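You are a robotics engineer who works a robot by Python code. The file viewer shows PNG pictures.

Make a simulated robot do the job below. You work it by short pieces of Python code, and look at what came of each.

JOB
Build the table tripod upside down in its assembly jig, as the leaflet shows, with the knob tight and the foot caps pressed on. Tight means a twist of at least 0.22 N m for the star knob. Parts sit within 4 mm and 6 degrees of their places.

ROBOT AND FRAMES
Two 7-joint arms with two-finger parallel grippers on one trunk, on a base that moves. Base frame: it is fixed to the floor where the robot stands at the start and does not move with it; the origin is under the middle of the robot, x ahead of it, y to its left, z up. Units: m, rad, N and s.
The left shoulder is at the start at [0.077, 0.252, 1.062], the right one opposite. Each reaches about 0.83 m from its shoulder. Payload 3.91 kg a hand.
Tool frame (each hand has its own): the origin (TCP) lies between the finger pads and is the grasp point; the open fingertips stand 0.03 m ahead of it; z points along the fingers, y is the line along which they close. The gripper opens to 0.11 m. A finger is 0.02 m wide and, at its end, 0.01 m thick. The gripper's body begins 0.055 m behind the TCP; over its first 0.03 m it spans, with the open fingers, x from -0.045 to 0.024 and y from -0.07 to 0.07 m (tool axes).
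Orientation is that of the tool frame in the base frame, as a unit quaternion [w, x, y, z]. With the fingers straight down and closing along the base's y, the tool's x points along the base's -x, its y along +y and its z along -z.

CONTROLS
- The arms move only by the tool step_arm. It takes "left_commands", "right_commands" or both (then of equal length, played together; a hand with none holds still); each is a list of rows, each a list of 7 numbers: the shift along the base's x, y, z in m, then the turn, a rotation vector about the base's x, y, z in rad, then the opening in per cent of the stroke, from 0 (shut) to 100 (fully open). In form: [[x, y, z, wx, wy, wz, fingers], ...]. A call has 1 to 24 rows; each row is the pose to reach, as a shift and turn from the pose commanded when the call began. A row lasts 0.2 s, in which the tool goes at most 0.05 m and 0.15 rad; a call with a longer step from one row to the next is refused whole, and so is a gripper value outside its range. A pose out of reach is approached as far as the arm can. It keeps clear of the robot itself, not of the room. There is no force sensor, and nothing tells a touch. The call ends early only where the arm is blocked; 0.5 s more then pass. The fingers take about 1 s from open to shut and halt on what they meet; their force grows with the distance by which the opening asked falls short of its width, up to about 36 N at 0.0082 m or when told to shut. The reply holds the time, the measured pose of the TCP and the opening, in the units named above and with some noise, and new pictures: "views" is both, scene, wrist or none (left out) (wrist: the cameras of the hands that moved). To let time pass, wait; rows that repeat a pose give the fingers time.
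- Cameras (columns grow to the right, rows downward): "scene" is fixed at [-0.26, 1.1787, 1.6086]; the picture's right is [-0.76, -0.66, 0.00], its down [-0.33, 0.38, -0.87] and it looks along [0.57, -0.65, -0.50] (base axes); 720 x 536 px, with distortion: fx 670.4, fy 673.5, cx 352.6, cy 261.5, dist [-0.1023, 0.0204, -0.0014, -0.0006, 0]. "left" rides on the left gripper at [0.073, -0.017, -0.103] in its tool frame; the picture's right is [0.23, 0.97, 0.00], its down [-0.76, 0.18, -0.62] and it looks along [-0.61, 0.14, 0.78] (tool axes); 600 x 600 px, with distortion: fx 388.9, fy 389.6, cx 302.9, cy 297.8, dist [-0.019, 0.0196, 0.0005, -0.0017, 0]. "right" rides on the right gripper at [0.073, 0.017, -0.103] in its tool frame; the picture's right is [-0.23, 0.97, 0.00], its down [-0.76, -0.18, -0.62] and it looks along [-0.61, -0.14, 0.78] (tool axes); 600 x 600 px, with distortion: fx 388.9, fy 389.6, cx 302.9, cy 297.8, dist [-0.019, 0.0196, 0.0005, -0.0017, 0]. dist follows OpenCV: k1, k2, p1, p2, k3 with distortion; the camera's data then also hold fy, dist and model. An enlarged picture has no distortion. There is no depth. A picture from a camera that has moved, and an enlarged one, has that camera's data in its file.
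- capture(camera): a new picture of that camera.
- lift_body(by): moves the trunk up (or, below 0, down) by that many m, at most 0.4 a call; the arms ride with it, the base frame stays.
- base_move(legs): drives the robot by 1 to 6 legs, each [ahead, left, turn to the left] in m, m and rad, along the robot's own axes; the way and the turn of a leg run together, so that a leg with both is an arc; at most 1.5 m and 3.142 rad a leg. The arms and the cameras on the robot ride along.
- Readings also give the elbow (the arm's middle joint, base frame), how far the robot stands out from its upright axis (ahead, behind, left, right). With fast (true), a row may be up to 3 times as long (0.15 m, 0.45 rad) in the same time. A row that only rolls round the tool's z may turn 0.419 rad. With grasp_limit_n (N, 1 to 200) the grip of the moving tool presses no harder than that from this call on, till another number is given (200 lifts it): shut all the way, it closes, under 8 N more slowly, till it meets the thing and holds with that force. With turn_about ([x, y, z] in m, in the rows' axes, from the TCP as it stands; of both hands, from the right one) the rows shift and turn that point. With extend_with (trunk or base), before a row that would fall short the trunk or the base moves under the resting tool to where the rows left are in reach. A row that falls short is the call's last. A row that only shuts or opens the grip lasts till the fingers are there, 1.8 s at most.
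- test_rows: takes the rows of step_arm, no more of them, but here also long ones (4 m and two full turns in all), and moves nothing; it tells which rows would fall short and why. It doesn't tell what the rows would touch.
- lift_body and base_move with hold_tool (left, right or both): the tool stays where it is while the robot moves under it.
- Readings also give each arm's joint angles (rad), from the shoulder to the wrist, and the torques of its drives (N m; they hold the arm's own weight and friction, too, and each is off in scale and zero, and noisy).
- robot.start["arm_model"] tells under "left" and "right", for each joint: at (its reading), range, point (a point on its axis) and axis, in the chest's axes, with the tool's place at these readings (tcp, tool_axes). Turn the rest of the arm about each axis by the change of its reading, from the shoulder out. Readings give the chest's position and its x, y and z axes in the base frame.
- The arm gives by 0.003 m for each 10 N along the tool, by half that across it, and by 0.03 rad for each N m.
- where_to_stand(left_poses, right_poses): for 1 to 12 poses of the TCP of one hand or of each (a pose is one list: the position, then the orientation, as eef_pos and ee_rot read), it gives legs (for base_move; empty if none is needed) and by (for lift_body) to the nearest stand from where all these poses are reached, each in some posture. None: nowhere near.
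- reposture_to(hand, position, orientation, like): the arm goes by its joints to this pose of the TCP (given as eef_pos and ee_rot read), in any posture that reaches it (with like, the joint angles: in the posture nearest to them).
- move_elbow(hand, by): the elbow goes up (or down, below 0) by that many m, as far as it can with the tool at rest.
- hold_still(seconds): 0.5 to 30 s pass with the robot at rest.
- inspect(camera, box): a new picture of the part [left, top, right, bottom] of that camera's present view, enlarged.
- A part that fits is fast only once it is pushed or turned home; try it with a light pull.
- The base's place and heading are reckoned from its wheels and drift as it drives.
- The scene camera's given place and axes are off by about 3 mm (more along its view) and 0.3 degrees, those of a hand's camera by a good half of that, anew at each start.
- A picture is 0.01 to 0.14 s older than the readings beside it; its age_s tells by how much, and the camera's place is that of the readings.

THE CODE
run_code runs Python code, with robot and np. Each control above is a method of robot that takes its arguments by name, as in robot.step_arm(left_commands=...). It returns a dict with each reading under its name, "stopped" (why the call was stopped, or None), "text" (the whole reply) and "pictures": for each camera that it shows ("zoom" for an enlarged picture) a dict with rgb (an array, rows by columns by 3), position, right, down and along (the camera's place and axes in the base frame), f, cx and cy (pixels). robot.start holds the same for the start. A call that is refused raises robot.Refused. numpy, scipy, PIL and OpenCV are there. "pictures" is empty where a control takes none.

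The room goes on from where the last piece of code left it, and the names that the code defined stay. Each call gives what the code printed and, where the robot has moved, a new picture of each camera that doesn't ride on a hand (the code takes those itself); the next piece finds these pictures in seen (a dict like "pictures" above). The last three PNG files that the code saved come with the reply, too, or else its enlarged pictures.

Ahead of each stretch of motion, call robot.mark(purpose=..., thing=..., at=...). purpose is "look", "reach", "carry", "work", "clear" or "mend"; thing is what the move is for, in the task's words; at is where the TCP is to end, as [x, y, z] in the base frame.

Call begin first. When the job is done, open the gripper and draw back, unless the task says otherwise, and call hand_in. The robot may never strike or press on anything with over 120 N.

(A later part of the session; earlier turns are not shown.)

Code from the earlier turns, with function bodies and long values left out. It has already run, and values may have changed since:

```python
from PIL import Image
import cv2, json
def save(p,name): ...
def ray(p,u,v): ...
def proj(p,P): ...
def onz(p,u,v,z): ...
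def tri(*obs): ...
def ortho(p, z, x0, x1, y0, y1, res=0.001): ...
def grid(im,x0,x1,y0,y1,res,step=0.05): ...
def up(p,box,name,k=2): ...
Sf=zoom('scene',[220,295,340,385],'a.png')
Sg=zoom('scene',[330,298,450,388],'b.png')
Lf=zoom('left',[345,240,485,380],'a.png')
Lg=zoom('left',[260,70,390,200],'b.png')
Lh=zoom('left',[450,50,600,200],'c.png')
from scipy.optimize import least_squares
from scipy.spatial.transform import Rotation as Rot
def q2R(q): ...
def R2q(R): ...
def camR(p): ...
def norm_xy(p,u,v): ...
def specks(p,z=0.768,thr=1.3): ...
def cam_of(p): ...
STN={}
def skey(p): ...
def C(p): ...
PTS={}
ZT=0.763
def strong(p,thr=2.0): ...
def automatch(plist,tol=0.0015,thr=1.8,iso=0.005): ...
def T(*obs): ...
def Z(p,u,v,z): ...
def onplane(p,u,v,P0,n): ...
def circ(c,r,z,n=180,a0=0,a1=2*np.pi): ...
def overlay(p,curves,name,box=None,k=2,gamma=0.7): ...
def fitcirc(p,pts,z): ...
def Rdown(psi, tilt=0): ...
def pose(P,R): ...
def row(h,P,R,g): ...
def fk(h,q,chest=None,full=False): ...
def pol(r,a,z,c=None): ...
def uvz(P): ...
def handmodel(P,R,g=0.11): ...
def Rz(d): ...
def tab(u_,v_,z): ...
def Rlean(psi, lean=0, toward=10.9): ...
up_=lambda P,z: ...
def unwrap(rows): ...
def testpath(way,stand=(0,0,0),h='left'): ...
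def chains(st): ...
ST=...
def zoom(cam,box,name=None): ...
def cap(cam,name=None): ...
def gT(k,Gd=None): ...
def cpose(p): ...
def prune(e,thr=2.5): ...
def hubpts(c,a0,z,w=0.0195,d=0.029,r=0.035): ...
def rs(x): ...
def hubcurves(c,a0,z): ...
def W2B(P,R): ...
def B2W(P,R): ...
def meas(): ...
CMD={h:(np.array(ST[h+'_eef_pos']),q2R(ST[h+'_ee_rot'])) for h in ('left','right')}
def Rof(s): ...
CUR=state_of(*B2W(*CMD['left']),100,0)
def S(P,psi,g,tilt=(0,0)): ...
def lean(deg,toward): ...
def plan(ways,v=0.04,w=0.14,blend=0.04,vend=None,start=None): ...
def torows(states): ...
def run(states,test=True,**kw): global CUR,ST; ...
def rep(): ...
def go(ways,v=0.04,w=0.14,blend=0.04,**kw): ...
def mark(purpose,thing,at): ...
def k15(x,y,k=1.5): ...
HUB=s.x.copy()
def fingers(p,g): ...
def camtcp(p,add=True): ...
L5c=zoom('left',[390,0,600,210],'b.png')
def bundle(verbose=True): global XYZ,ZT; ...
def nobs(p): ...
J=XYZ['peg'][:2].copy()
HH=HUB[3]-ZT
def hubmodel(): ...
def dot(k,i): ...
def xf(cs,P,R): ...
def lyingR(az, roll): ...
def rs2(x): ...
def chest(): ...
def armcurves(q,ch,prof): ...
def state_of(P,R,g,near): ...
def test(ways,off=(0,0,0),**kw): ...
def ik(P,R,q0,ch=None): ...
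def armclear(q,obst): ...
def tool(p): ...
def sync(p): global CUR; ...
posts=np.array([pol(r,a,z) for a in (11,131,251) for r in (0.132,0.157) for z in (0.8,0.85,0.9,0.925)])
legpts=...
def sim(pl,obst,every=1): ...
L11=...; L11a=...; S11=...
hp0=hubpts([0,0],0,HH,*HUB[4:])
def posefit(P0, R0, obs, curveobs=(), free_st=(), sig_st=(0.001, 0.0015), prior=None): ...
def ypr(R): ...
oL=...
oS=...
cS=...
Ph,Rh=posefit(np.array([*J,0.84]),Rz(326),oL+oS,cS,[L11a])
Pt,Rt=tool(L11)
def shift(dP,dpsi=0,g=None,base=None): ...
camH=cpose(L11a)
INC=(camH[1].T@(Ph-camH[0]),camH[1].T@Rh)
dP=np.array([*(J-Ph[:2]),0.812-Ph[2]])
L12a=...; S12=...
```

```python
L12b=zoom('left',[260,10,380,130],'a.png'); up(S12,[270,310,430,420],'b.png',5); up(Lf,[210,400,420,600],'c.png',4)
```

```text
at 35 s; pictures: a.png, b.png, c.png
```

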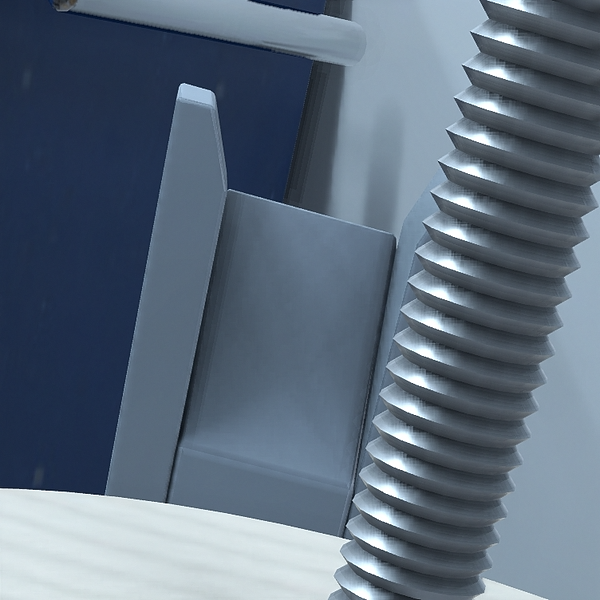

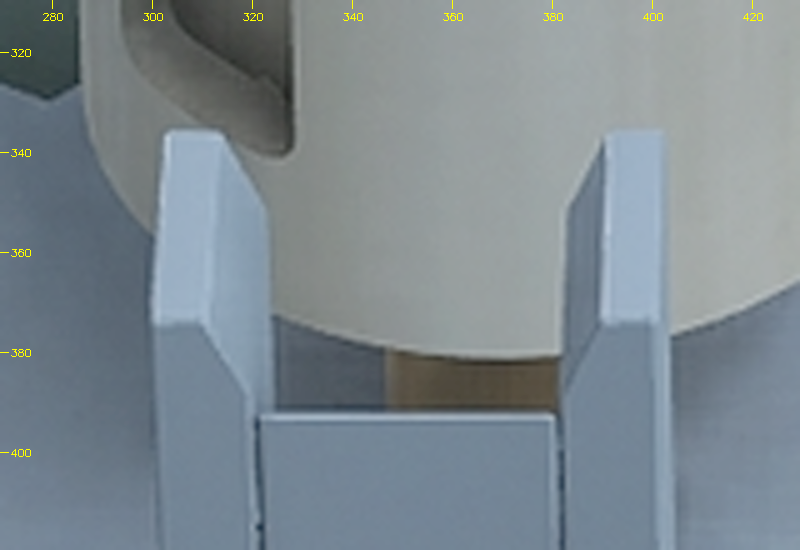

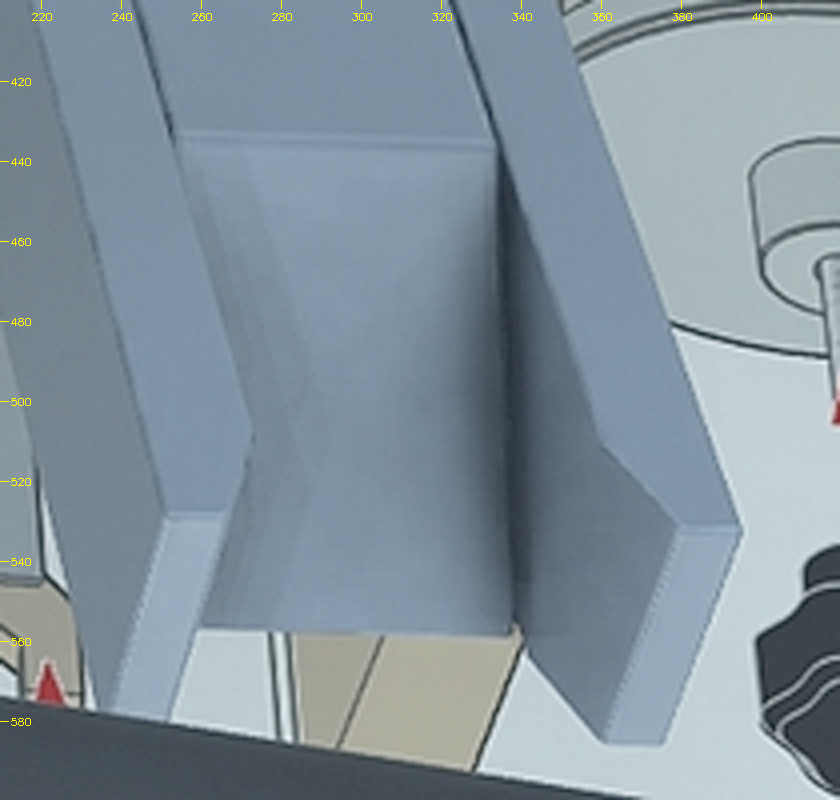

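```python
def jigpt(x,k,nm,s):
    cx,cy,a0,r0,r1,z1,z2,z3,w,wt,wo,zb=x
    r,y,z={'lo':(r0,w,z1),'hi':(r1,w,z2),'b':(r0,w,zb),'ti0':(r0,wt,z3),'ti1':(r1,wt,z3),'to0':(r0,wo,z3),'to1':(r1,wo,z3)}[nm]
    return Rz(a0+120*k)@np.array([r,s*y/2,z])+[cx,cy,0]
oj=[(Lf,0,*o) for o in [('lo',-1,254,434),('lo',1,333,436),('hi',1,337,558),('ti0',-1,265,528),('to0',-1,251,528),('ti0',1,379,531),('to0',1,394,531),('ti1',1,361,585),('to1',1,375,585),('b',-1,177,169),('b',1,246,170)]]
oj+=[(Sf,0,*o) for o in [('lo',-1,291,175),('lo',1,256,207),('b',-1,318,462),('b',1,279,500),('to1',1,183,115),('to0',1,233,131)]]
oj+=[(S12,1,*o) for o in [('hi',-1,321.5,392.5),('hi',1,380.5,392.5),('to1',-1,300,374),('ti1',-1,310,374),('ti1',1,389.5,374),('to1',1,399.5,374),('to0',-1,302.5,336),('ti0',-1,313.5,336),('ti0',1,390.5,335.5),('to0',1,402,335.5)]]
oj+=[(Lg,2,*o) for o in [('hi',1,133,405),('lo',1,237,420),('hi',-1,207,289),('to1',-1,232,260),('to0',-1,343,336),('to1',1,108,462),('to0',1,217,529)]]
oj+=[(L5c,2,'b',1,399,134),(L5c,2,'b',-1,392,251),(Sg,2,'b',1,335,447),(Sg,2,'b',-1,370,481),(Sg,2,'lo',1,344,156),(Sg,2,'lo',-1,379,187),(Lh,1,'b',1,373,247),(Lh,1,'b',-1,384,327)]
def rj(x): return np.concatenate([proj(C(p),jigpt(x,k,nm,s))[0]-[a,b] for p,k,nm,s,a,b in oj])
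s=least_squares(rj,[*J,11,0.134,0.158,0.887,0.915,0.925,0.02,0.026,0.034,0.772],x_scale=[.001,.001,1]+[.001]*9,loss='soft_l1',f_scale=1.5); JG=s.x; print(JG,np.round(s.fun,0),J)
# the hub's pose again, now with the fork seen by the hand camera
k12=skey(L12a); STN[k12]=np.zeros(6)
of=[('hi',1,229,190),('hi',-1,396,237),('lo',1,180,447),('lo',-1,353,486),('to0',1,177,97),('ti0',1,210,103)]
oS2=[(hp0[1,-1,'i'],*( (np.array([210,319])+0.5)/2.7-0.5+[220,40])),(hp0[1,1,'i'],*((np.array([306,377])+0.5)/2.7-0.5+[220,40])),(dot(1,1),*((np.array([262,453])+0.5)/2.7-0.5+[220,40])),(dot(1,0),*((np.array([268,665])+0.5)/2.7-0.5+[220,40]))]
def f12(x):
    STN[k12]=x; o,R=cpose(L12a); P_,R_=o+R@INC[0],R@INC[1]
    return np.concatenate([(proj(C(L12b),jigpt(JG,1,nm,s))[0]-[a,b])/3 for nm,s,a,b in of]+[(proj(C(S12),R_@m+P_)[0]-[a,b])/0.7 for m,a,b in oS2]+[x/np.repeat([0.001,0.0012],3)])
s=least_squares(f12,np.zeros(6),x_scale=0.001); f12(s.x); print(s.x,np.round(s.fun,1))
o,R=cpose(L12a); Ph2,Rh2=o+R@INC[0],R@INC[1]; print(Ph2,(Ph2[:2]-J)*1000,ypr(Rh2))
```

```text
[ 0.3934  0.501  10.985   0.1331  0.1526  0.8869  0.9102  0.9186  0.0206
  0.0274  0.0344  0.7719] [-1. -0.  0.  0.  1.  0.  0.  0. -0. -0.  0.  0. -0.  1. -1. -0. -1.  0.
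  1. -0. -2.  1.  3. -1. -2.  0. -1.  1.  0. -1. -1. -0.  0.  2. -1. -0.
  0. -0.  0. -0.  0. -0.  1. -0.  1. -0.  1.  0. -0.  0.  1.  0. -0.  0.
  1.  0.  1. -0. -1. -3. -0.  0.  1. -0.  1.  1.  0. -1. -0. -0.  1. -3.
 -0. -1. -1.  1. -1. -1.  1.  2.  1.  1. -0. -2.] [0.393  0.5006]
[ 0.0006 -0.001  -0.      0.0006 -0.0005 -0.0005] [-1.6 -0.9  0.3 -0.7 -0.8 -1.2 -0.4  0.6  0.4  0.2  0.4  1.3  0.5  0.4
  0.5  0.8  0.  -1.6  0.4  0.4  0.6 -1.  -0.   0.5 -0.5 -0.4]
[0.3947 0.4995 0.8092] [ 1.6945 -1.1612] [-32.54  -0.13  -0.31]
at 35 s; pictures: none, as the robot has not moved
```

```python
def imdiff(a,b,box):
    x0,y0,x1,y1=box; A=cv2.cvtColor(a['rgb'],cv2.COLOR_RGB2GRAY).astype(np.float32); B=cv2.cvtColor(b['rgb'],cv2.COLOR_RGB2GRAY).astype(np.float32)
    g=lambda I:cv2.GaussianBlur(I,(0,0),1)-cv2.GaussianBlur(I,(0,0),4)
    m=25; r=cv2.matchTemplate(g(B)[max(y0-m,0):y1+m,max(x0-m,0):x1+m],g(A)[y0:y1,x0:x1],cv2.TM_CCOEFF_NORMED); _,v,_,l=cv2.minMaxLoc(r)
    return l[0]-min(m,x0),l[1]-min(m,y0),round(v,2)
mark('mend','hub',[0.397,0.495,0.826])
b=shift([-0.0016,0.0013,0])
if run([shift([0,0,-0.0005],base=b),shift([0,0,-0.004],base=b),shift([0,0,-0.008],base=b),shift([0,0,-0.012],base=b)]):
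    a_=zoom('left',[180,60,480,360]); sh=imdiff(L12a,a_,[280,130,400,300]); print('in-hand shift px',sh)
    ez=meas()[0][2]-CUR[2]
    if abs(sh[0])<=3 and abs(sh[1])<=3 and ez<0.001:
        go([shift([0,0,-0.0252])],v=0.008)
    L13=cap('left'); L13a=zoom('left',[180,60,480,360],'b.png'); print(imdiff(L12a,L13a,[280,130,400,300])); S13=zoom('scene',[265,310,385,430])
    overlay(S13,xf(hubmodel(),np.array([*J,0.772]),Rh),'a.png',[220,80,540,520],2.5)
```

```text
t 36.1 meas [  0.3954   0.497    0.8509 310.8629  68.1137  59.0551   0.0692] err mm [-0.3  0.5 -1.2] deg [-0.14  0.19  0.01] 
 q [-0.288, 2.054, -0.463, 1.62, -1.637, 1.749, 2.866] tau [6.96, 11.05, 1.27, -2.65, -0.23, 1.19, -0.09] elbow [0.4001, 0.3243, 1.133] chest z 1.0712
in-hand shift px (0, 0, 1.0)
t 37.6 meas [  0.3978   0.4964   0.8261 310.7151  68.2656  58.8792   0.0692] err mm [ 2.1 -0.1 -0.8] deg [-0.28  0.34 -0.17] 
 q [-0.412, 2.004, -0.34, 1.564, -1.66, 1.761, 2.878] tau [6.57, 9.04, 1.58, -2.8, -0.25, 1.22, -0.1] elbow [0.4008, 0.325, 1.1082] chest z 1.0712
(0, 0, 1.0)
at 38 s; pictures: scene, b.png, a.png
```

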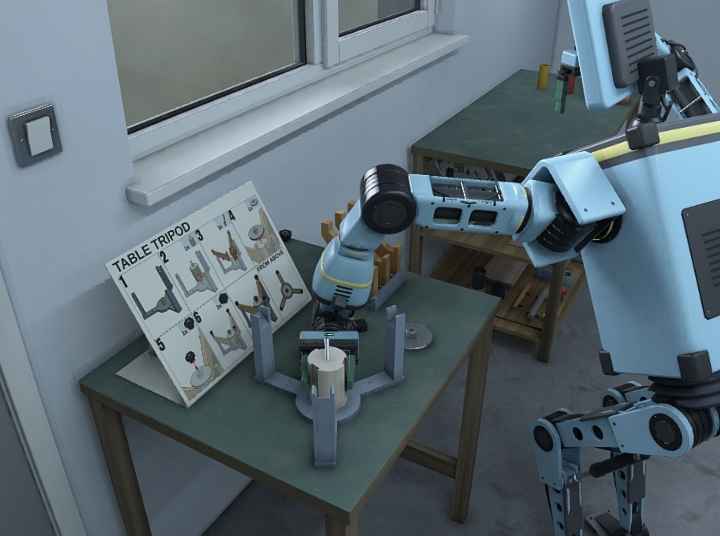

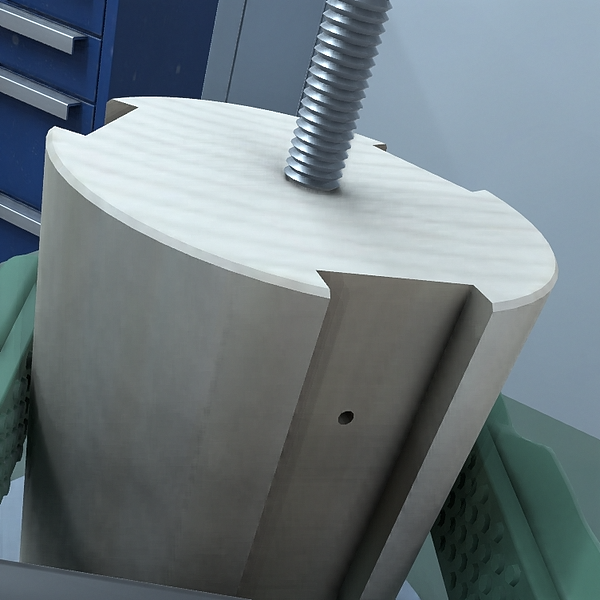

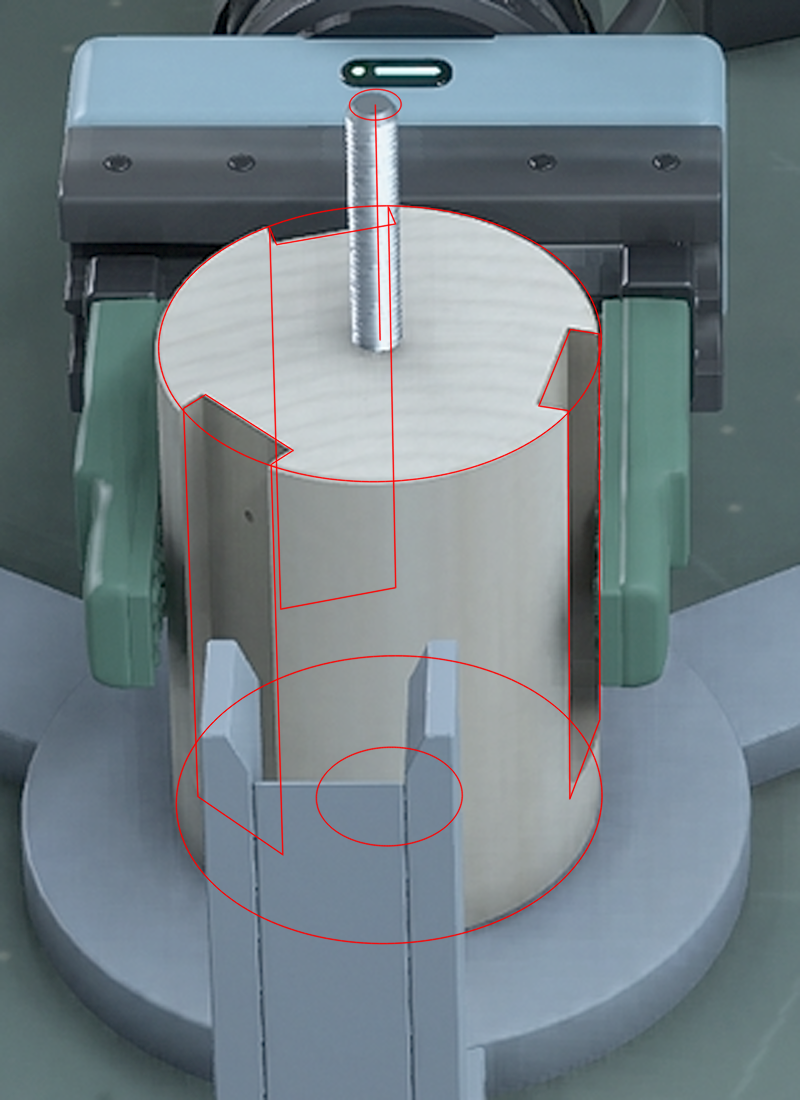

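```python
mark('mend','hub',[*J,0.95])
ways=[shift([0,0,0.05],g=88),S([*J,0.94],300,88,lean(55,128)),S([*J,0.955],267.3,88)]
pl=np.vstack([shift([0,0,0],g=88),plan(ways,v=0.03,w=0.14,blend=[0.03,0.03],start=shift([0,0,0],g=88))]); print(len(pl))
sim(pl,np.vstack([legpts,posts]),3)
if run(pl):
    L14=cap('left','a.png'); camtcp(L14); L14a=zoom('left',[210,50,390,230],'b.png')
```

```text
17
[0.396 0.497 0.827] [-0.4   2.   -0.35  1.57 -1.66  1.76  2.88] 0.0 0.078 [0.4  0.32 1.11]
[0.395 0.497 0.892] [ 0.01  2.16 -0.7   1.74 -1.6   1.63  2.77] 0.0 0.091 [0.38 0.31 1.19]
[0.393 0.5   0.93 ] [ 0.41  2.33 -0.95  1.86 -1.51  1.35  2.48] 0.0 0.125 [0.32 0.31 1.27]
[0.393 0.501 0.944] [ 0.72  2.4  -1.09  1.85 -1.36  1.21  2.07] 0.0 0.156 [0.25 0.32 1.29]
[0.393 0.501 0.949] [ 1.01  2.42 -1.2   1.78 -1.18  1.16  1.62] 0.0 0.18 [0.18 0.35 1.27]
[0.393 0.501 0.954] [ 1.27  2.42 -1.29  1.69 -1.01  1.21  1.21] 0.0 0.195 [0.13 0.37 1.24]
[0.393 0.501 0.955] [ 1.31  2.42 -1.3   1.67 -0.99  1.22  1.16] 0.0 0.197 [0.13 0.37 1.23]
t 41.7 meas [  0.3943   0.5003   0.9521 266.7207   0.2499   0.0713   0.0973] err mm [ 1.3 -0.3 -2.9] deg [-0.58  0.25  0.07] 
 q [1.295, 2.421, -1.304, 1.679, -0.979, 1.203, 1.15] tau [-3.43, 11.13, 7.67, -4.07, 0.18, -0.09, -0.15] elbow [0.1252, 0.3698, 1.2397] chest z 1.0712
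at 42 s; pictures: scene, a.png, b.png
```

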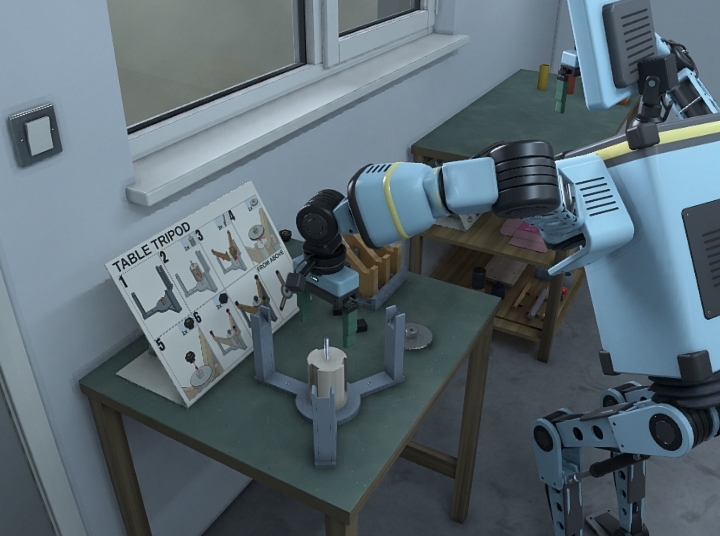

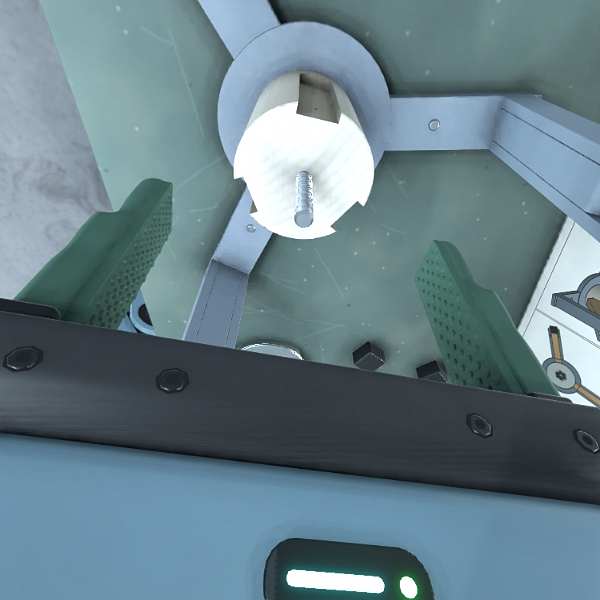

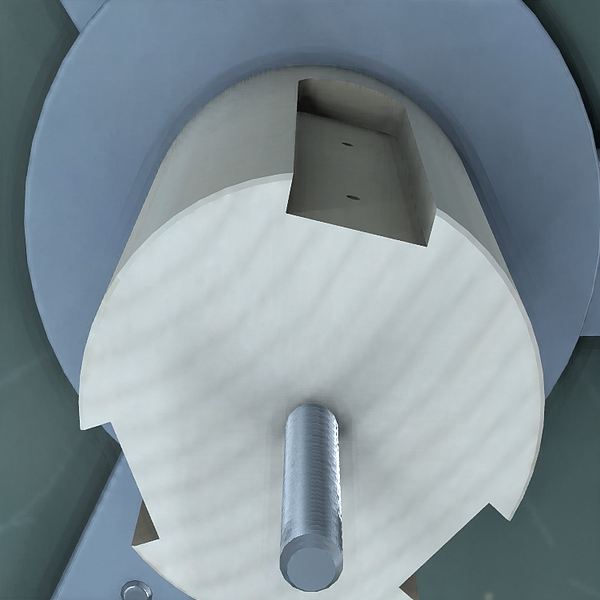

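```python
def tiles(boxes): return [zoom('left',b) for b in boxes]
STD=[[0,0,240,240],[180,0,420,240],[360,0,600,240],[140,150,380,390],[300,150,540,390]]
def locate(ps,extra=(),verbose=True):
    k=skey(ps[0]); STN[k]=np.zeros(6)
    names=[n for n in XYZ if n.startswith('t') and n in PTS]; Lm_=np.array([XYZ[n] for n in names])
    det=[]
    for p in ps:
        s=strong(p,1.8)
        if len(s):
            D=np.linalg.norm(s[:,None,2:]-s[None,:,2:],axis=2)+np.eye(len(s)); det+=[(p,q[0],q[1]) for q in s[D.min(1)>0.004]]
    xy=np.array([norm_xy(*d) for d in det]).reshape(-1,2); ex=[(X,norm_xy(p,a,b)) for p,X,a,b in extra]
    def gr():
        o,R=cpose(ps[0]); dv=np.c_[xy,np.ones(len(xy))]@R.T; return (o+dv*((ZT-o[2])/dv[:,2:]))[:,:2]
    g=gr(); D=g[:,None]-Lm_[None,:,:2]; c=D[np.linalg.norm(D,axis=2)<0.005]
    off=c[np.argmax([(np.linalg.norm(c-x,axis=1)<0.0007).sum() for x in c])] if len(c) else np.zeros(2)
    for it,tol in enumerate((0.0011,0.0009,0.0007)):
        D=np.linalg.norm(gr()[:,None]-(off if it==0 else 0)-Lm_[None,:,:2],axis=2); i=np.nonzero(D.min(1)<tol)[0]; j=D.argmin(1)[i]
        X=np.array(list(Lm_[j])+[e[0] for e in ex]).reshape(-1,3); Y=np.array(list(xy[i])+[e[1] for e in ex]).reshape(-1,2)
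        def f(x):
            STN[k]=x; o,R=cpose(ps[0]); cc=(X-o)@R
            return np.concatenate([((cc[:,:2]/cc[:,2:]-Y)/0.001).ravel(),x/np.repeat([0.001,0.0012],3)])
        s=least_squares(f,STN[k],x_scale=0.001,loss='soft_l1'); f(s.x)
    sd=np.sqrt(np.diag(np.linalg.inv(s.jac.T@s.jac)))
    if verbose: print('located: n',len(set(j)),'+',len(ex),'rms',np.sqrt(np.mean(s.fun[:-6]**2)).round(2) if len(X) else None,'corr mm',(s.x[:3]*1000).round(1),'sd',(sd[:3]*1000).round(2),'\n tool',state_of(*tool(ps[0]),0,CUR[3]),'cmd',CUR)
T14=tiles(STD); locate(T14)
oL=[(L14a,hp0[1,1,'i'],286,213,1),(L14a,hp0[1,-1,'i'],428,247,1),(L14a,hp0[2,-1,'i'],111,422,1),(L14a,hp0[2,1,'i'],159,539,1),(L14a,hp0[0,1,'i'],490,504,1),(L14a,hp0[0,-1,'i'],399,587,1),(L14a,np.array([0,0,HH+0.046]),311,568,1.5),(L14a,dot(1,1),352.5,197,1.5),(L14a,dot(1,0),347,144,1.5)]
Ph,Rh=posefit(np.array([*J,0.772]),Rz(327),oL,prior=[.003,.003,.001,.002,.002,.1]); print(Ph,(Ph[:2]-J)*1000,ypr(Rh))
```

```text
located: n 41 + 0 rms 0.36 corr mm [-1.6 -0.3 -1.1] sd [0.33 0.32 0.12] 
 tool [  0.393    0.5015   0.9535 266.8089   0.323    0.0462   0.    ] cmd [  0.393    0.5006   0.955  267.3      0.       0.      88.    ]
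res [ 0.5 -0.2 -1.2 -0.5 -0.5  0.3  0.1 -0.5 -0.9 -0.8  0.3  0.1  0.5  1.2
  0.8  1.3  0.6  0.3 -0.   0.2  0.8 -0.1 -0.   0.1]
sd mm [0.18 0.22 0.41] deg [0.1  0.1  0.14]
[0.3929 0.5013 0.7728] [-0.0218  0.6752] [-32.59  -0.     0.01]
at 42 s; pictures: 395_zoom.png, 396_zoom.png, 397_zoom.png
```

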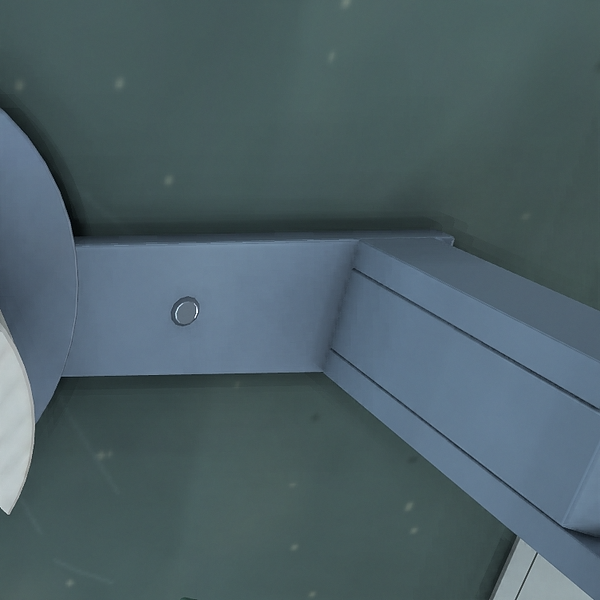

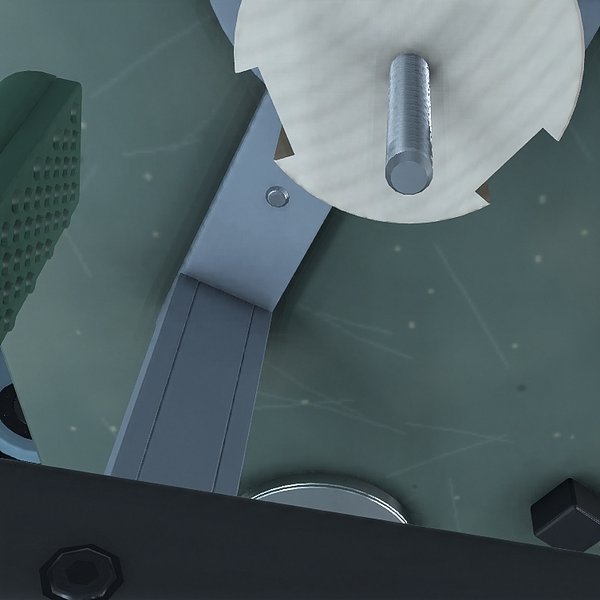

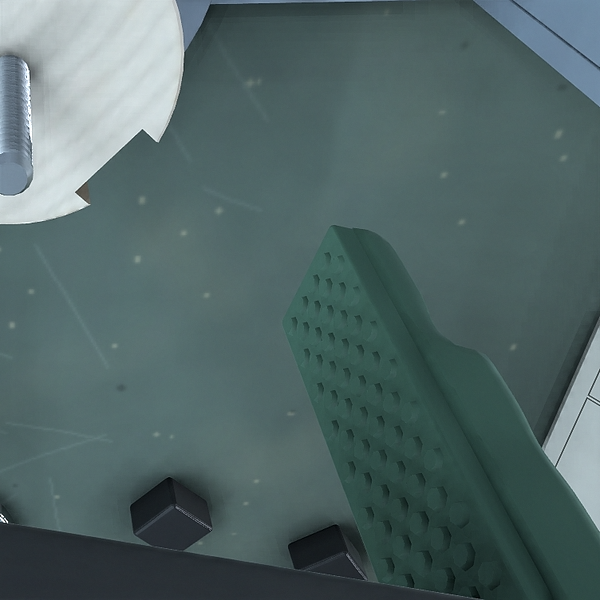

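```python
JC=np.array([0.3931,0.5009])
mark('mend','hub',[*JC,0.874])
g0=S([0.393,0.5006,0.875],267.5,82)
if go([g0],v=0.035):
    run([shift([0,0,0],g=0)],test=False,grasp_limit_n=14)
    La=zoom('left',[170,90,440,360])
    go([shift([0,0,0],dpsi=43.6)],w=0.13)
    L15=cap('left','a.png'); camtcp(L15); L15a=zoom('left',[170,90,440,360]); T15=tiles(STD[:3]); locate(T15)
    print(imdiff(La,L15a,[200,150,420,350]))
    overlay(L15a,xf(hubmodel(),np.array([*JC,0.772]),Rz(11)),'b.png',k=1.7)
```

```text
t 43.3 meas [  0.3972   0.5002   0.8726 267.2897   0.0874   0.077    0.0903] err mm [ 4.2 -0.4 -2.4] deg [-0.21  0.09  0.08] 
 q [1.316, 2.311, -1.464, 1.707, -1.051, 1.018, 1.199] tau [-2.9, 12.78, 7.16, -3.32, 0.06, -0.25, -0.14] elbow [0.1457, 0.3916, 1.2097] chest z 1.0713
t 45.1 meas [  0.3954   0.4989   0.8728 267.2897   0.2494   0.0725   0.0694] err mm [ 2.4 -1.7 -2.2] deg [-0.21  0.25  0.07] 
 q [1.316, 2.313, -1.466, 1.709, -1.051, 1.018, 1.199] tau [-2.92, 12.41, 8.05, -4.04, -0.06, -0.85, -0.12] elbow [0.1437, 0.3928, 1.2113] chest z 1.0713
t 47.0 meas [  0.3934   0.5003   0.8715 310.7844  -0.0517   0.1503   0.0694] err mm [ 0.4 -0.3 -3.5] deg [-0.32 -0.05  0.15] 
 q [1.173, 2.323, -1.459, 1.703, -0.922, 0.929, 1.881] tau [-3.62, 14.31, 5.85, -5.09, -0.51, -0.11, -0.05] elbow [0.1582, 0.3809, 1.234] chest z 1.0731
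located: n 21 + 0 rms 0.89 corr mm [ 0.2 -1.  -1.2] sd [0.3  0.24 0.14] 
 tool [  0.3929   0.5017   0.8726 310.7087  -0.0093   0.1493   0.    ] cmd [  0.393    0.5006   0.875  311.1      0.       0.       0.    ]
(0, 0, 0.9)
at 47 s; pictures: scene, a.png, b.png
```

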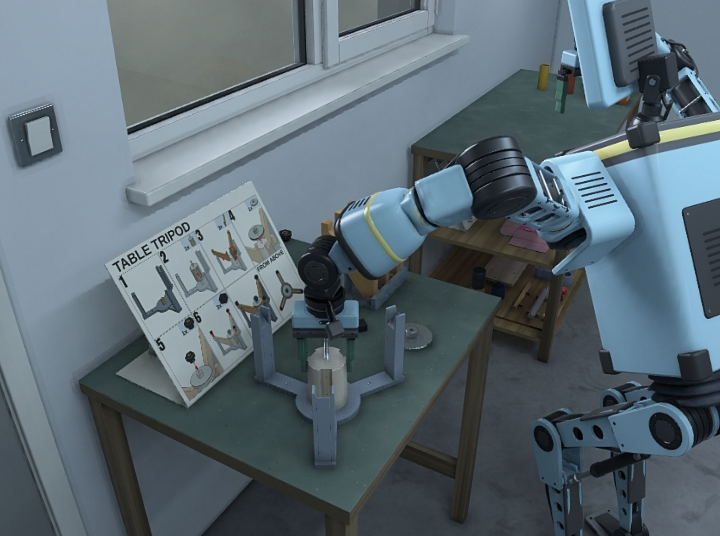

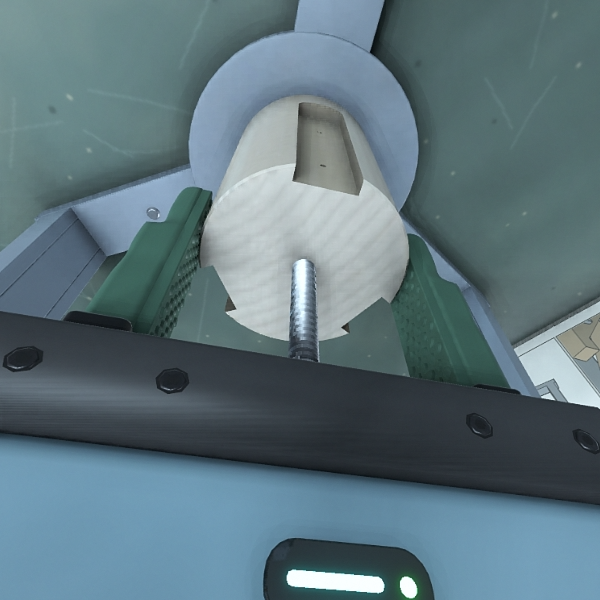

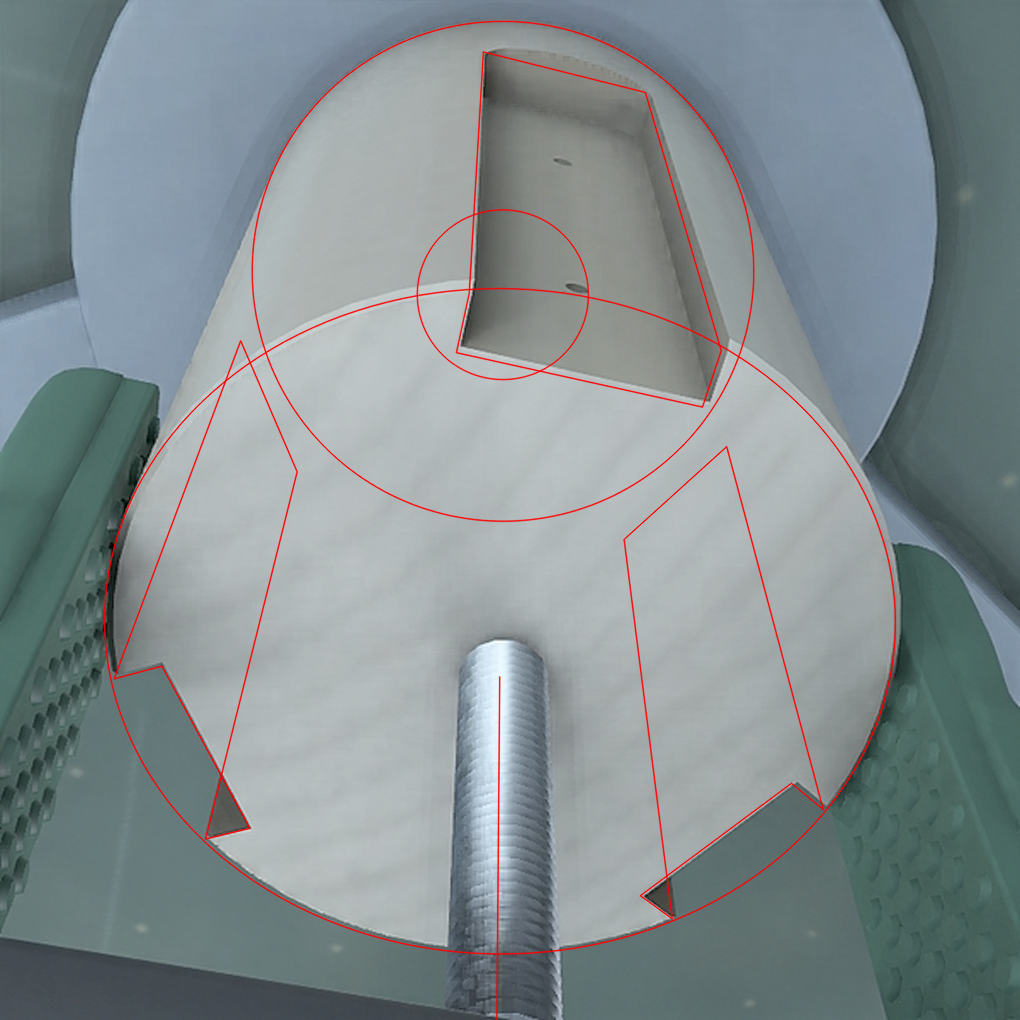

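```python
LEGP=np.array([(0,-0.087),(0.02,-0.087),(0.1343,0.0485),(0.1343,0.082),(0.116,0.082),(0.116,0.0642),(0.0277,-0.013),(0.011,-0.013),(0.011,0),(0,0),(0,-0.087)])
def legmodel():
    cs=[np.c_[LEGP[:,0],np.full(len(LEGP),y),LEGP[:,1]] for y in (-0.009,0.009)]
    return cs+[np.array([[a,-0.009,h],[a,0.009,h]]) for a,h in LEGP[:-1]]
l1=(XYZ['m_l1a']+XYZ['m_l1b'])/2; l3=(XYZ['m_l3a']+XYZ['m_l3b'])/2; AR=10.8
f2=sum(XYZ['m_l2f%d'%i] for i in (1,2,3,4))/4; l2=f2-Rz(AR)@[0.1252,0,0.082]
RACK=[l1,l2,l3]; print([uvz(x) for x in RACK],np.linalg.norm(XYZ['m_l1a']-XYZ['m_l1b']))
GOFF=np.array([0.045,0,0.007])
def grip_leg(k): return RACK[k]+Rz(AR)@GOFF
mark('clear','hub',[0.393,0.5,0.94])
run([shift([0,0,0],g=80)],test=False,grasp_limit_n=200)
gp=grip_leg(0)
mark('reach','leg',gp)
if go([shift([0,0,0.075],dpsi=-4),S([0.50,0.33,0.97],245,45),S(up_(gp,0.925),AR+180,35)],w=0.145,blend=[0.025,0.06]):
    L16=cap('left'); camtcp(L16); T16=tiles(STD); locate(T16)
    overlay(L16,sum([xf(legmodel(),x,Rz(AR)) for x in RACK],[]),'a.png',[120,0,540,420],k=2.5)
    S16=zoom('scene',[270,330,390,420]); overlay(S16,xf(hubmodel(),np.array([*JC,0.772]),Rz(11)),'b.png',k=1.5)
```

```text
[array([0.5621, 0.0857, 0.8574]), array([0.5621, 0.028 , 0.8577]), array([ 0.5621, -0.0305,  0.8576])] 0.018807048116373837
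t 47.7 meas [  0.3952   0.5013   0.8728 311.0404   0.0521   0.1023   0.0884] err mm [ 2.2  0.7 -2.2] deg [-0.06  0.05  0.1 ] 
 q [1.173, 2.323, -1.459, 1.703, -0.92, 0.929, 1.883] tau [-3.37, 13.33, 6.71, -3.51, 0.02, -0.11, -0.04] elbow [0.1582, 0.3809, 1.234] chest z 1.0731
t 51.9 meas [  0.581    0.1998   0.9225 190.5805   0.0143  -0.116    0.0384] err mm [ 1.   0.9 -2.5] deg [-0.22  0.01 -0.12] 
 q [0.515, 1.852, -0.023, 1.881, -1.328, 1.417, 0.883] tau [7.67, 14.42, 9.06, -1.66, 0.04, -0.15, -0.07] elbow [0.3235, 0.3747, 1.1518] chest z 1.0732
located: n 20 + 0 rms 0.4 corr mm [ 1.  -0.4 -0.6] sd [0.33 0.31 0.18] 
 tool [  0.5799   0.1994   0.9228 190.5174   0.1396  -0.2027   0.    ] cmd [  0.5799   0.1989   0.925  190.8      0.       0.      35.    ]
at 52 s; pictures: scene, a.png, b.png
```

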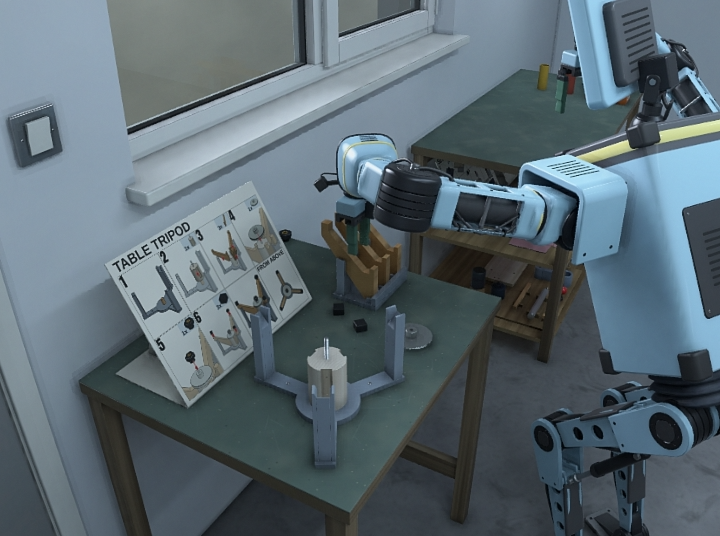

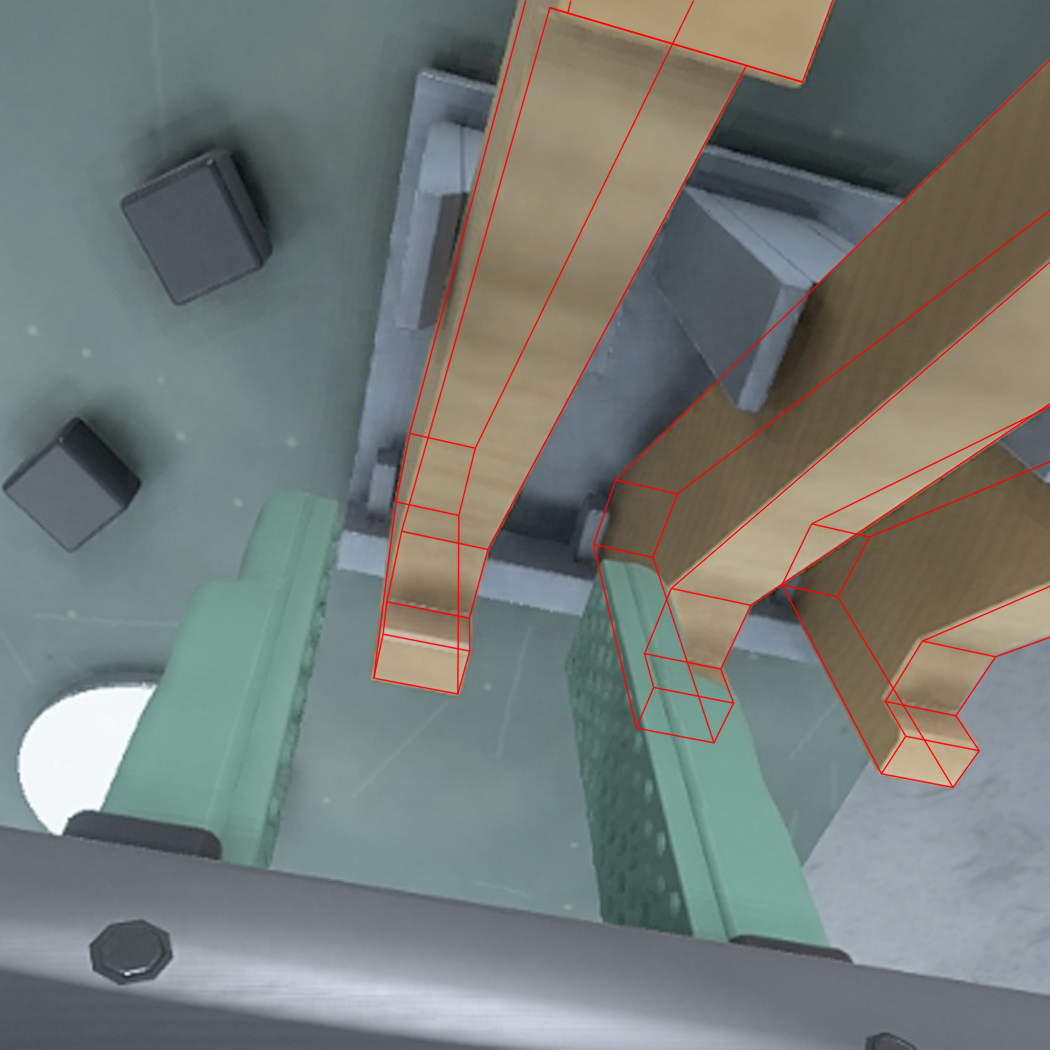

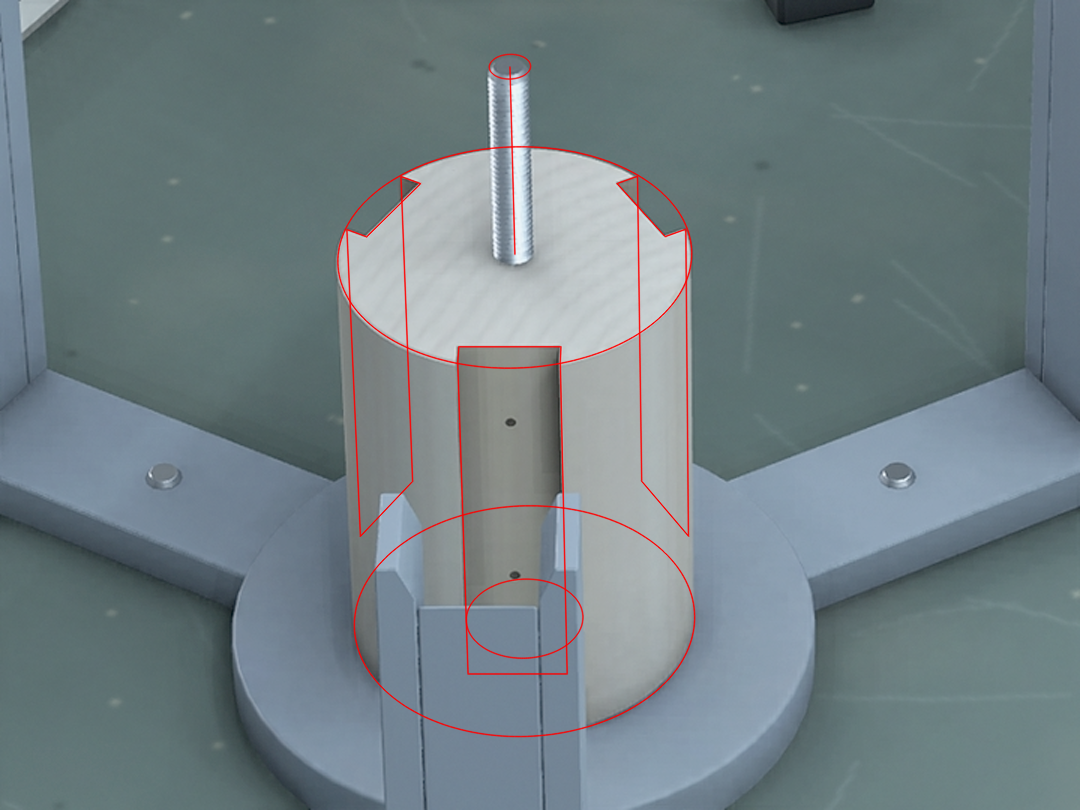

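```python
def rebias(dP,dpsi=0):
    global CUR
    CUR=CUR.copy(); CUR[:3]+=dP; CUR[3]+=dpsi; CMD['left']=W2B(CUR[:3],Rof(CUR))
rebias([0,0.0005,-0.0022],-0.25)
L16caps=zoom('left',[110,40,260,240])
if go([S(gp,AR+180,33)],v=0.025):
    run([shift([0,0,0],g=0)],test=False)
    L17=cap('left'); camtcp(L17); T17=tiles(STD); locate(T17); L17a=zoom('left',[150,0,550,400])
    overlay(L17a,xf(legmodel(),RACK[0],Rz(AR)),'a.png',k=1.6); S17=zoom('scene',[290,175,410,295],'b.png')
```

```text
t 53.1 meas [  0.5814   0.1992   0.8656 190.5805   0.1184   0.0083   0.0366] err mm [1.5 0.3 1.1] deg [-0.22  0.12  0.01] 
 q [0.37, 1.805, -0.01, 1.888, -1.414, 1.307, 0.904] tau [8.43, 13.51, 8.55, -1.09, 0.0, -0.16, -0.09] elbow [0.3332, 0.3741, 1.1325] chest z 1.0732
t 53.9 meas [  0.5812   0.1993   0.8658 190.5805  -0.2978  -0.4889   0.0185] err mm [1.3 0.4 1.3] deg [-0.22 -0.3  -0.49] 
 q [0.398, 1.796, -0.031, 1.892, -1.421, 1.307, 0.904] tau [7.35, 14.28, 8.98, -1.4, 0.16, -0.16, -0.17] elbow [0.3334, 0.3766, 1.1297] chest z 1.0732
located: n 12 + 0 rms 0.22 corr mm [-0.3  0.8  0.8] sd [0.27 0.3  0.22] 
 tool [  0.581    0.1991   0.8663 190.5338  -0.1284  -0.4013   0.    ] cmd [  0.5799   0.1989   0.8644 190.8      0.       0.       0.    ]
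at 54 s; pictures: scene, a.png, b.png
```

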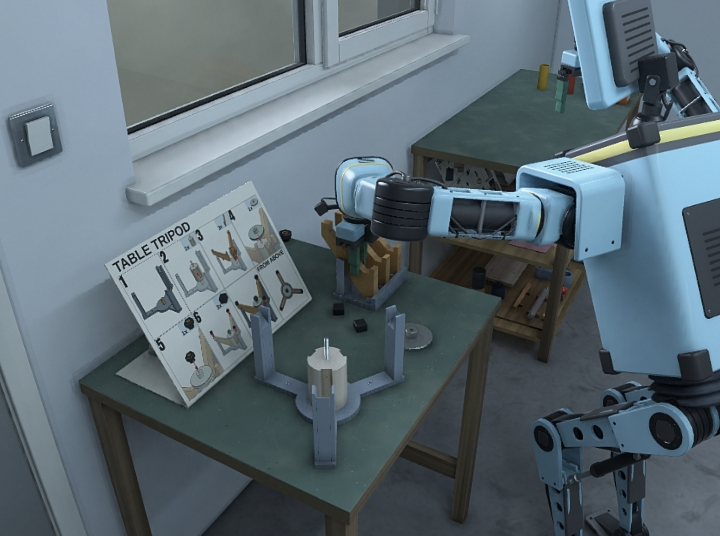

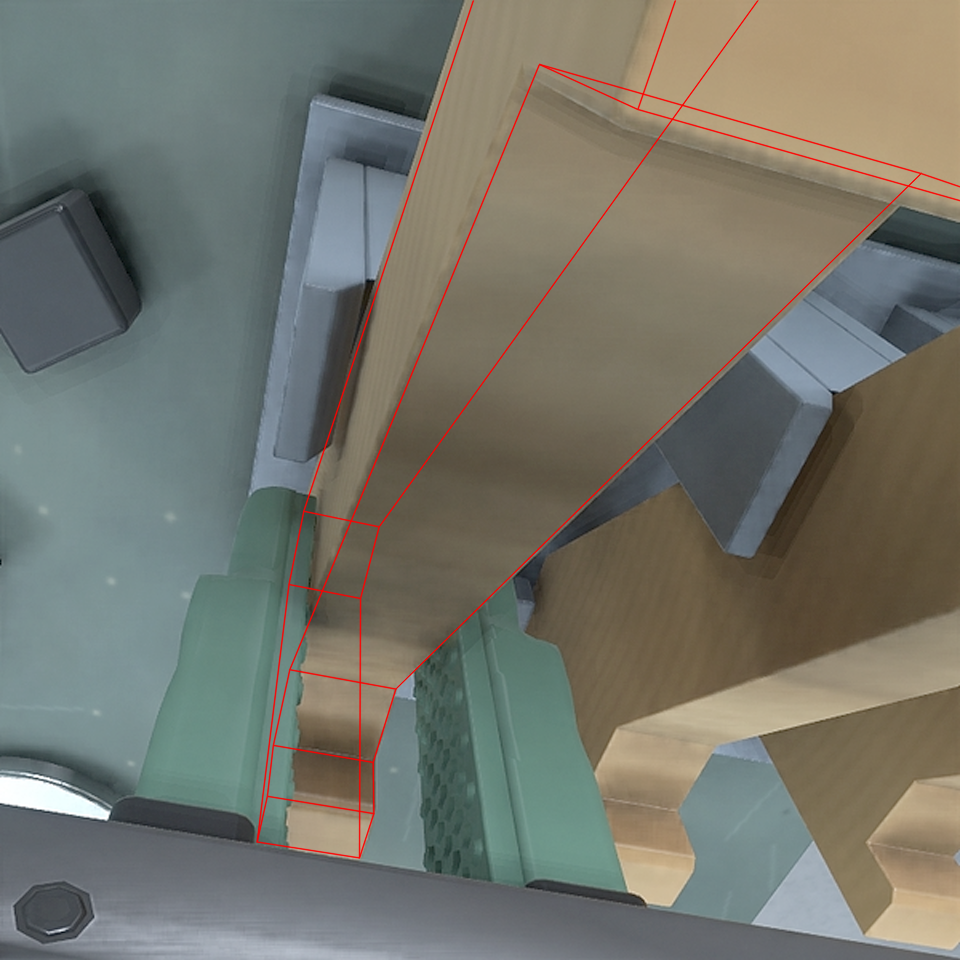

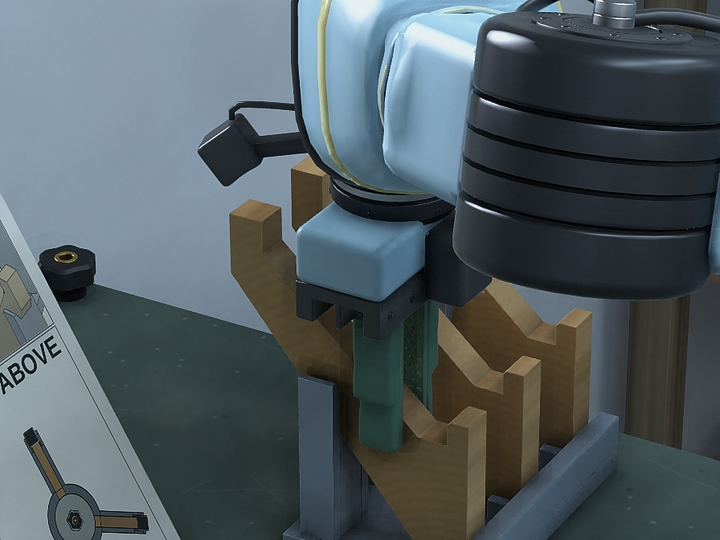

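```python
def relcam(p,P,R):
    o,Rc=cpose(p); return Rc.T@(P-o),Rc.T@R
def fromcam(p,I):
    o,Rc=cpose(p); return o+Rc@I[0],Rc@I[1]
def tool_for(Pobj,Robj,INH_,psi,g=0):
    Rt=Robj@INH_[1].T; return state_of(Pobj-Rt@INH_[0],Rt,g,psi)
INC=relcam(L17a,RACK[0],Rz(AR)); Pt,Rt=tool(L17); INH=(Rt.T@(RACK[0]-Pt),Rt.T@Rz(AR)); print(INH)
def slotpose(a,z,gap=0.0015): return pol(0.0285+gap,a,z,JC),Rz(a)
tg=tool_for(*slotpose(131,0.962),INH,311); print(tg)
ways=[shift([0,0,0.075]),S([0.53,0.30,1.02],222,0),S([*(tg[:2]+[0.012,-0.02]),1.03],303,0),tg]
pl=plan(ways,v=0.03,w=0.125,blend=[0.025,0.06,0.025]); print(len(pl)); sim(pl,posts,4)
mark('carry','leg',tg[:3]-[0,0,0.088])
if run(pl[:5]) and ST['left_gripper_width']>0.015 and run(pl[5:]):
    L18=cap('left'); camtcp(L18); T18=tiles(STD); locate(T18); L18a=zoom('left',[150,0,550,400]); print(imdiff(L17a,L18a,[330,20,560,140]),imdiff(L17a,L18a,[185,420,250,530]))
    Pl,Rl=fromcam(L18a,INC); print('leg',Rz(-131)@(Pl-[*JC,0]),ypr(Rl))
    overlay(L18a,xf(legmodel(),Pl,Rl)+xf(hubmodel(),np.array([*JC,0.772]),Rz(11)),'a.png',k=1.6); S18=zoom('scene',[265,300,385,420]); overlay(S18,xf(legmodel(),Pl,Rl),'b.png',k=1.5)
```

```text
(array([-0.0462,  0.0001,  0.0086]), array([[ 1.    , -0.0046,  0.0065],
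       [-0.0047, -1.    ,  0.0035],
       [ 0.0065, -0.0035, -1.    ]]))
[  0.3432   0.5584   0.9709 310.7338   0.4114   0.0909   0.    ]
22
[0.58  0.199 0.88 ] [ 0.43  1.81 -0.03  1.9  -1.39  1.34  0.91] 0.0 0.148 [0.33 0.37 1.14]
[0.558 0.243 0.975] [ 0.92  1.92 -0.33  1.87 -1.25  1.52  1.01] 0.0 0.192 [0.29 0.39 1.17]
[0.508 0.329 1.02 ] [ 1.19  2.18 -0.67  1.83 -1.09  1.5   1.18] 0.0 0.237 [0.21 0.39 1.22]
[0.449 0.411 1.025] [ 1.31  2.37 -0.94  1.78 -1.03  1.45  1.36] 0.0 0.237 [0.14 0.38 1.24]
[0.389 0.493 1.028] [ 1.35  2.47 -1.14  1.64 -0.99  1.44  1.53] 0.0 0.252 [0.11 0.37 1.24]
[0.345 0.555 0.982] [ 1.4   2.46 -1.37  1.52 -1.    1.33  1.71] 0.0 0.206 [0.1  0.37 1.23]
[0.343 0.558 0.971] [ 1.41  2.45 -1.4   1.52 -1.    1.31  1.73] 0.0 0.195 [0.1  0.38 1.22]
t 55.4 meas [  0.5605   0.244    0.9752 204.3801   0.14    -0.0901   0.0185] err mm [2.5 0.6 0.3] deg [-0.14  0.14 -0.09] 
 q [0.885, 1.95, -0.321, 1.866, -1.225, 1.491, 0.988] tau [6.25, 13.89, 9.4, -2.11, 0.2, -0.27, -0.06] elbow [0.2786, 0.3848, 1.1782] chest z 1.0732
t 59.3 meas [  0.3438   0.5579   0.9728 310.5284   0.7653   0.2759   0.0185] err mm [ 0.6 -0.5  1.9] deg [-0.21  0.35  0.18] 
 q [1.379, 2.456, -1.396, 1.52, -0.984, 1.292, 1.717] tau [-5.54, 11.36, 8.03, -4.47, 0.15, -0.07, -0.2] elbow [0.1017, 0.3741, 1.226] chest z 1.0734
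located: n 33 + 0 rms 0.52 corr mm [ 0.6 -0.4  0.4] sd [0.33 0.38 0.19] 
 tool [  0.3428   0.559    0.9722 310.6018   0.7538   0.4133   0.    ] cmd [  0.3432   0.5584   0.9709 310.7338   0.4114   0.0909   0.    ]
(-4, -1, 0.59) (0, 1, 0.49)
leg [0.0309 0.     0.9629] [130.88   0.33  -0.34]
at 59 s; pictures: scene, a.png, b.png
```

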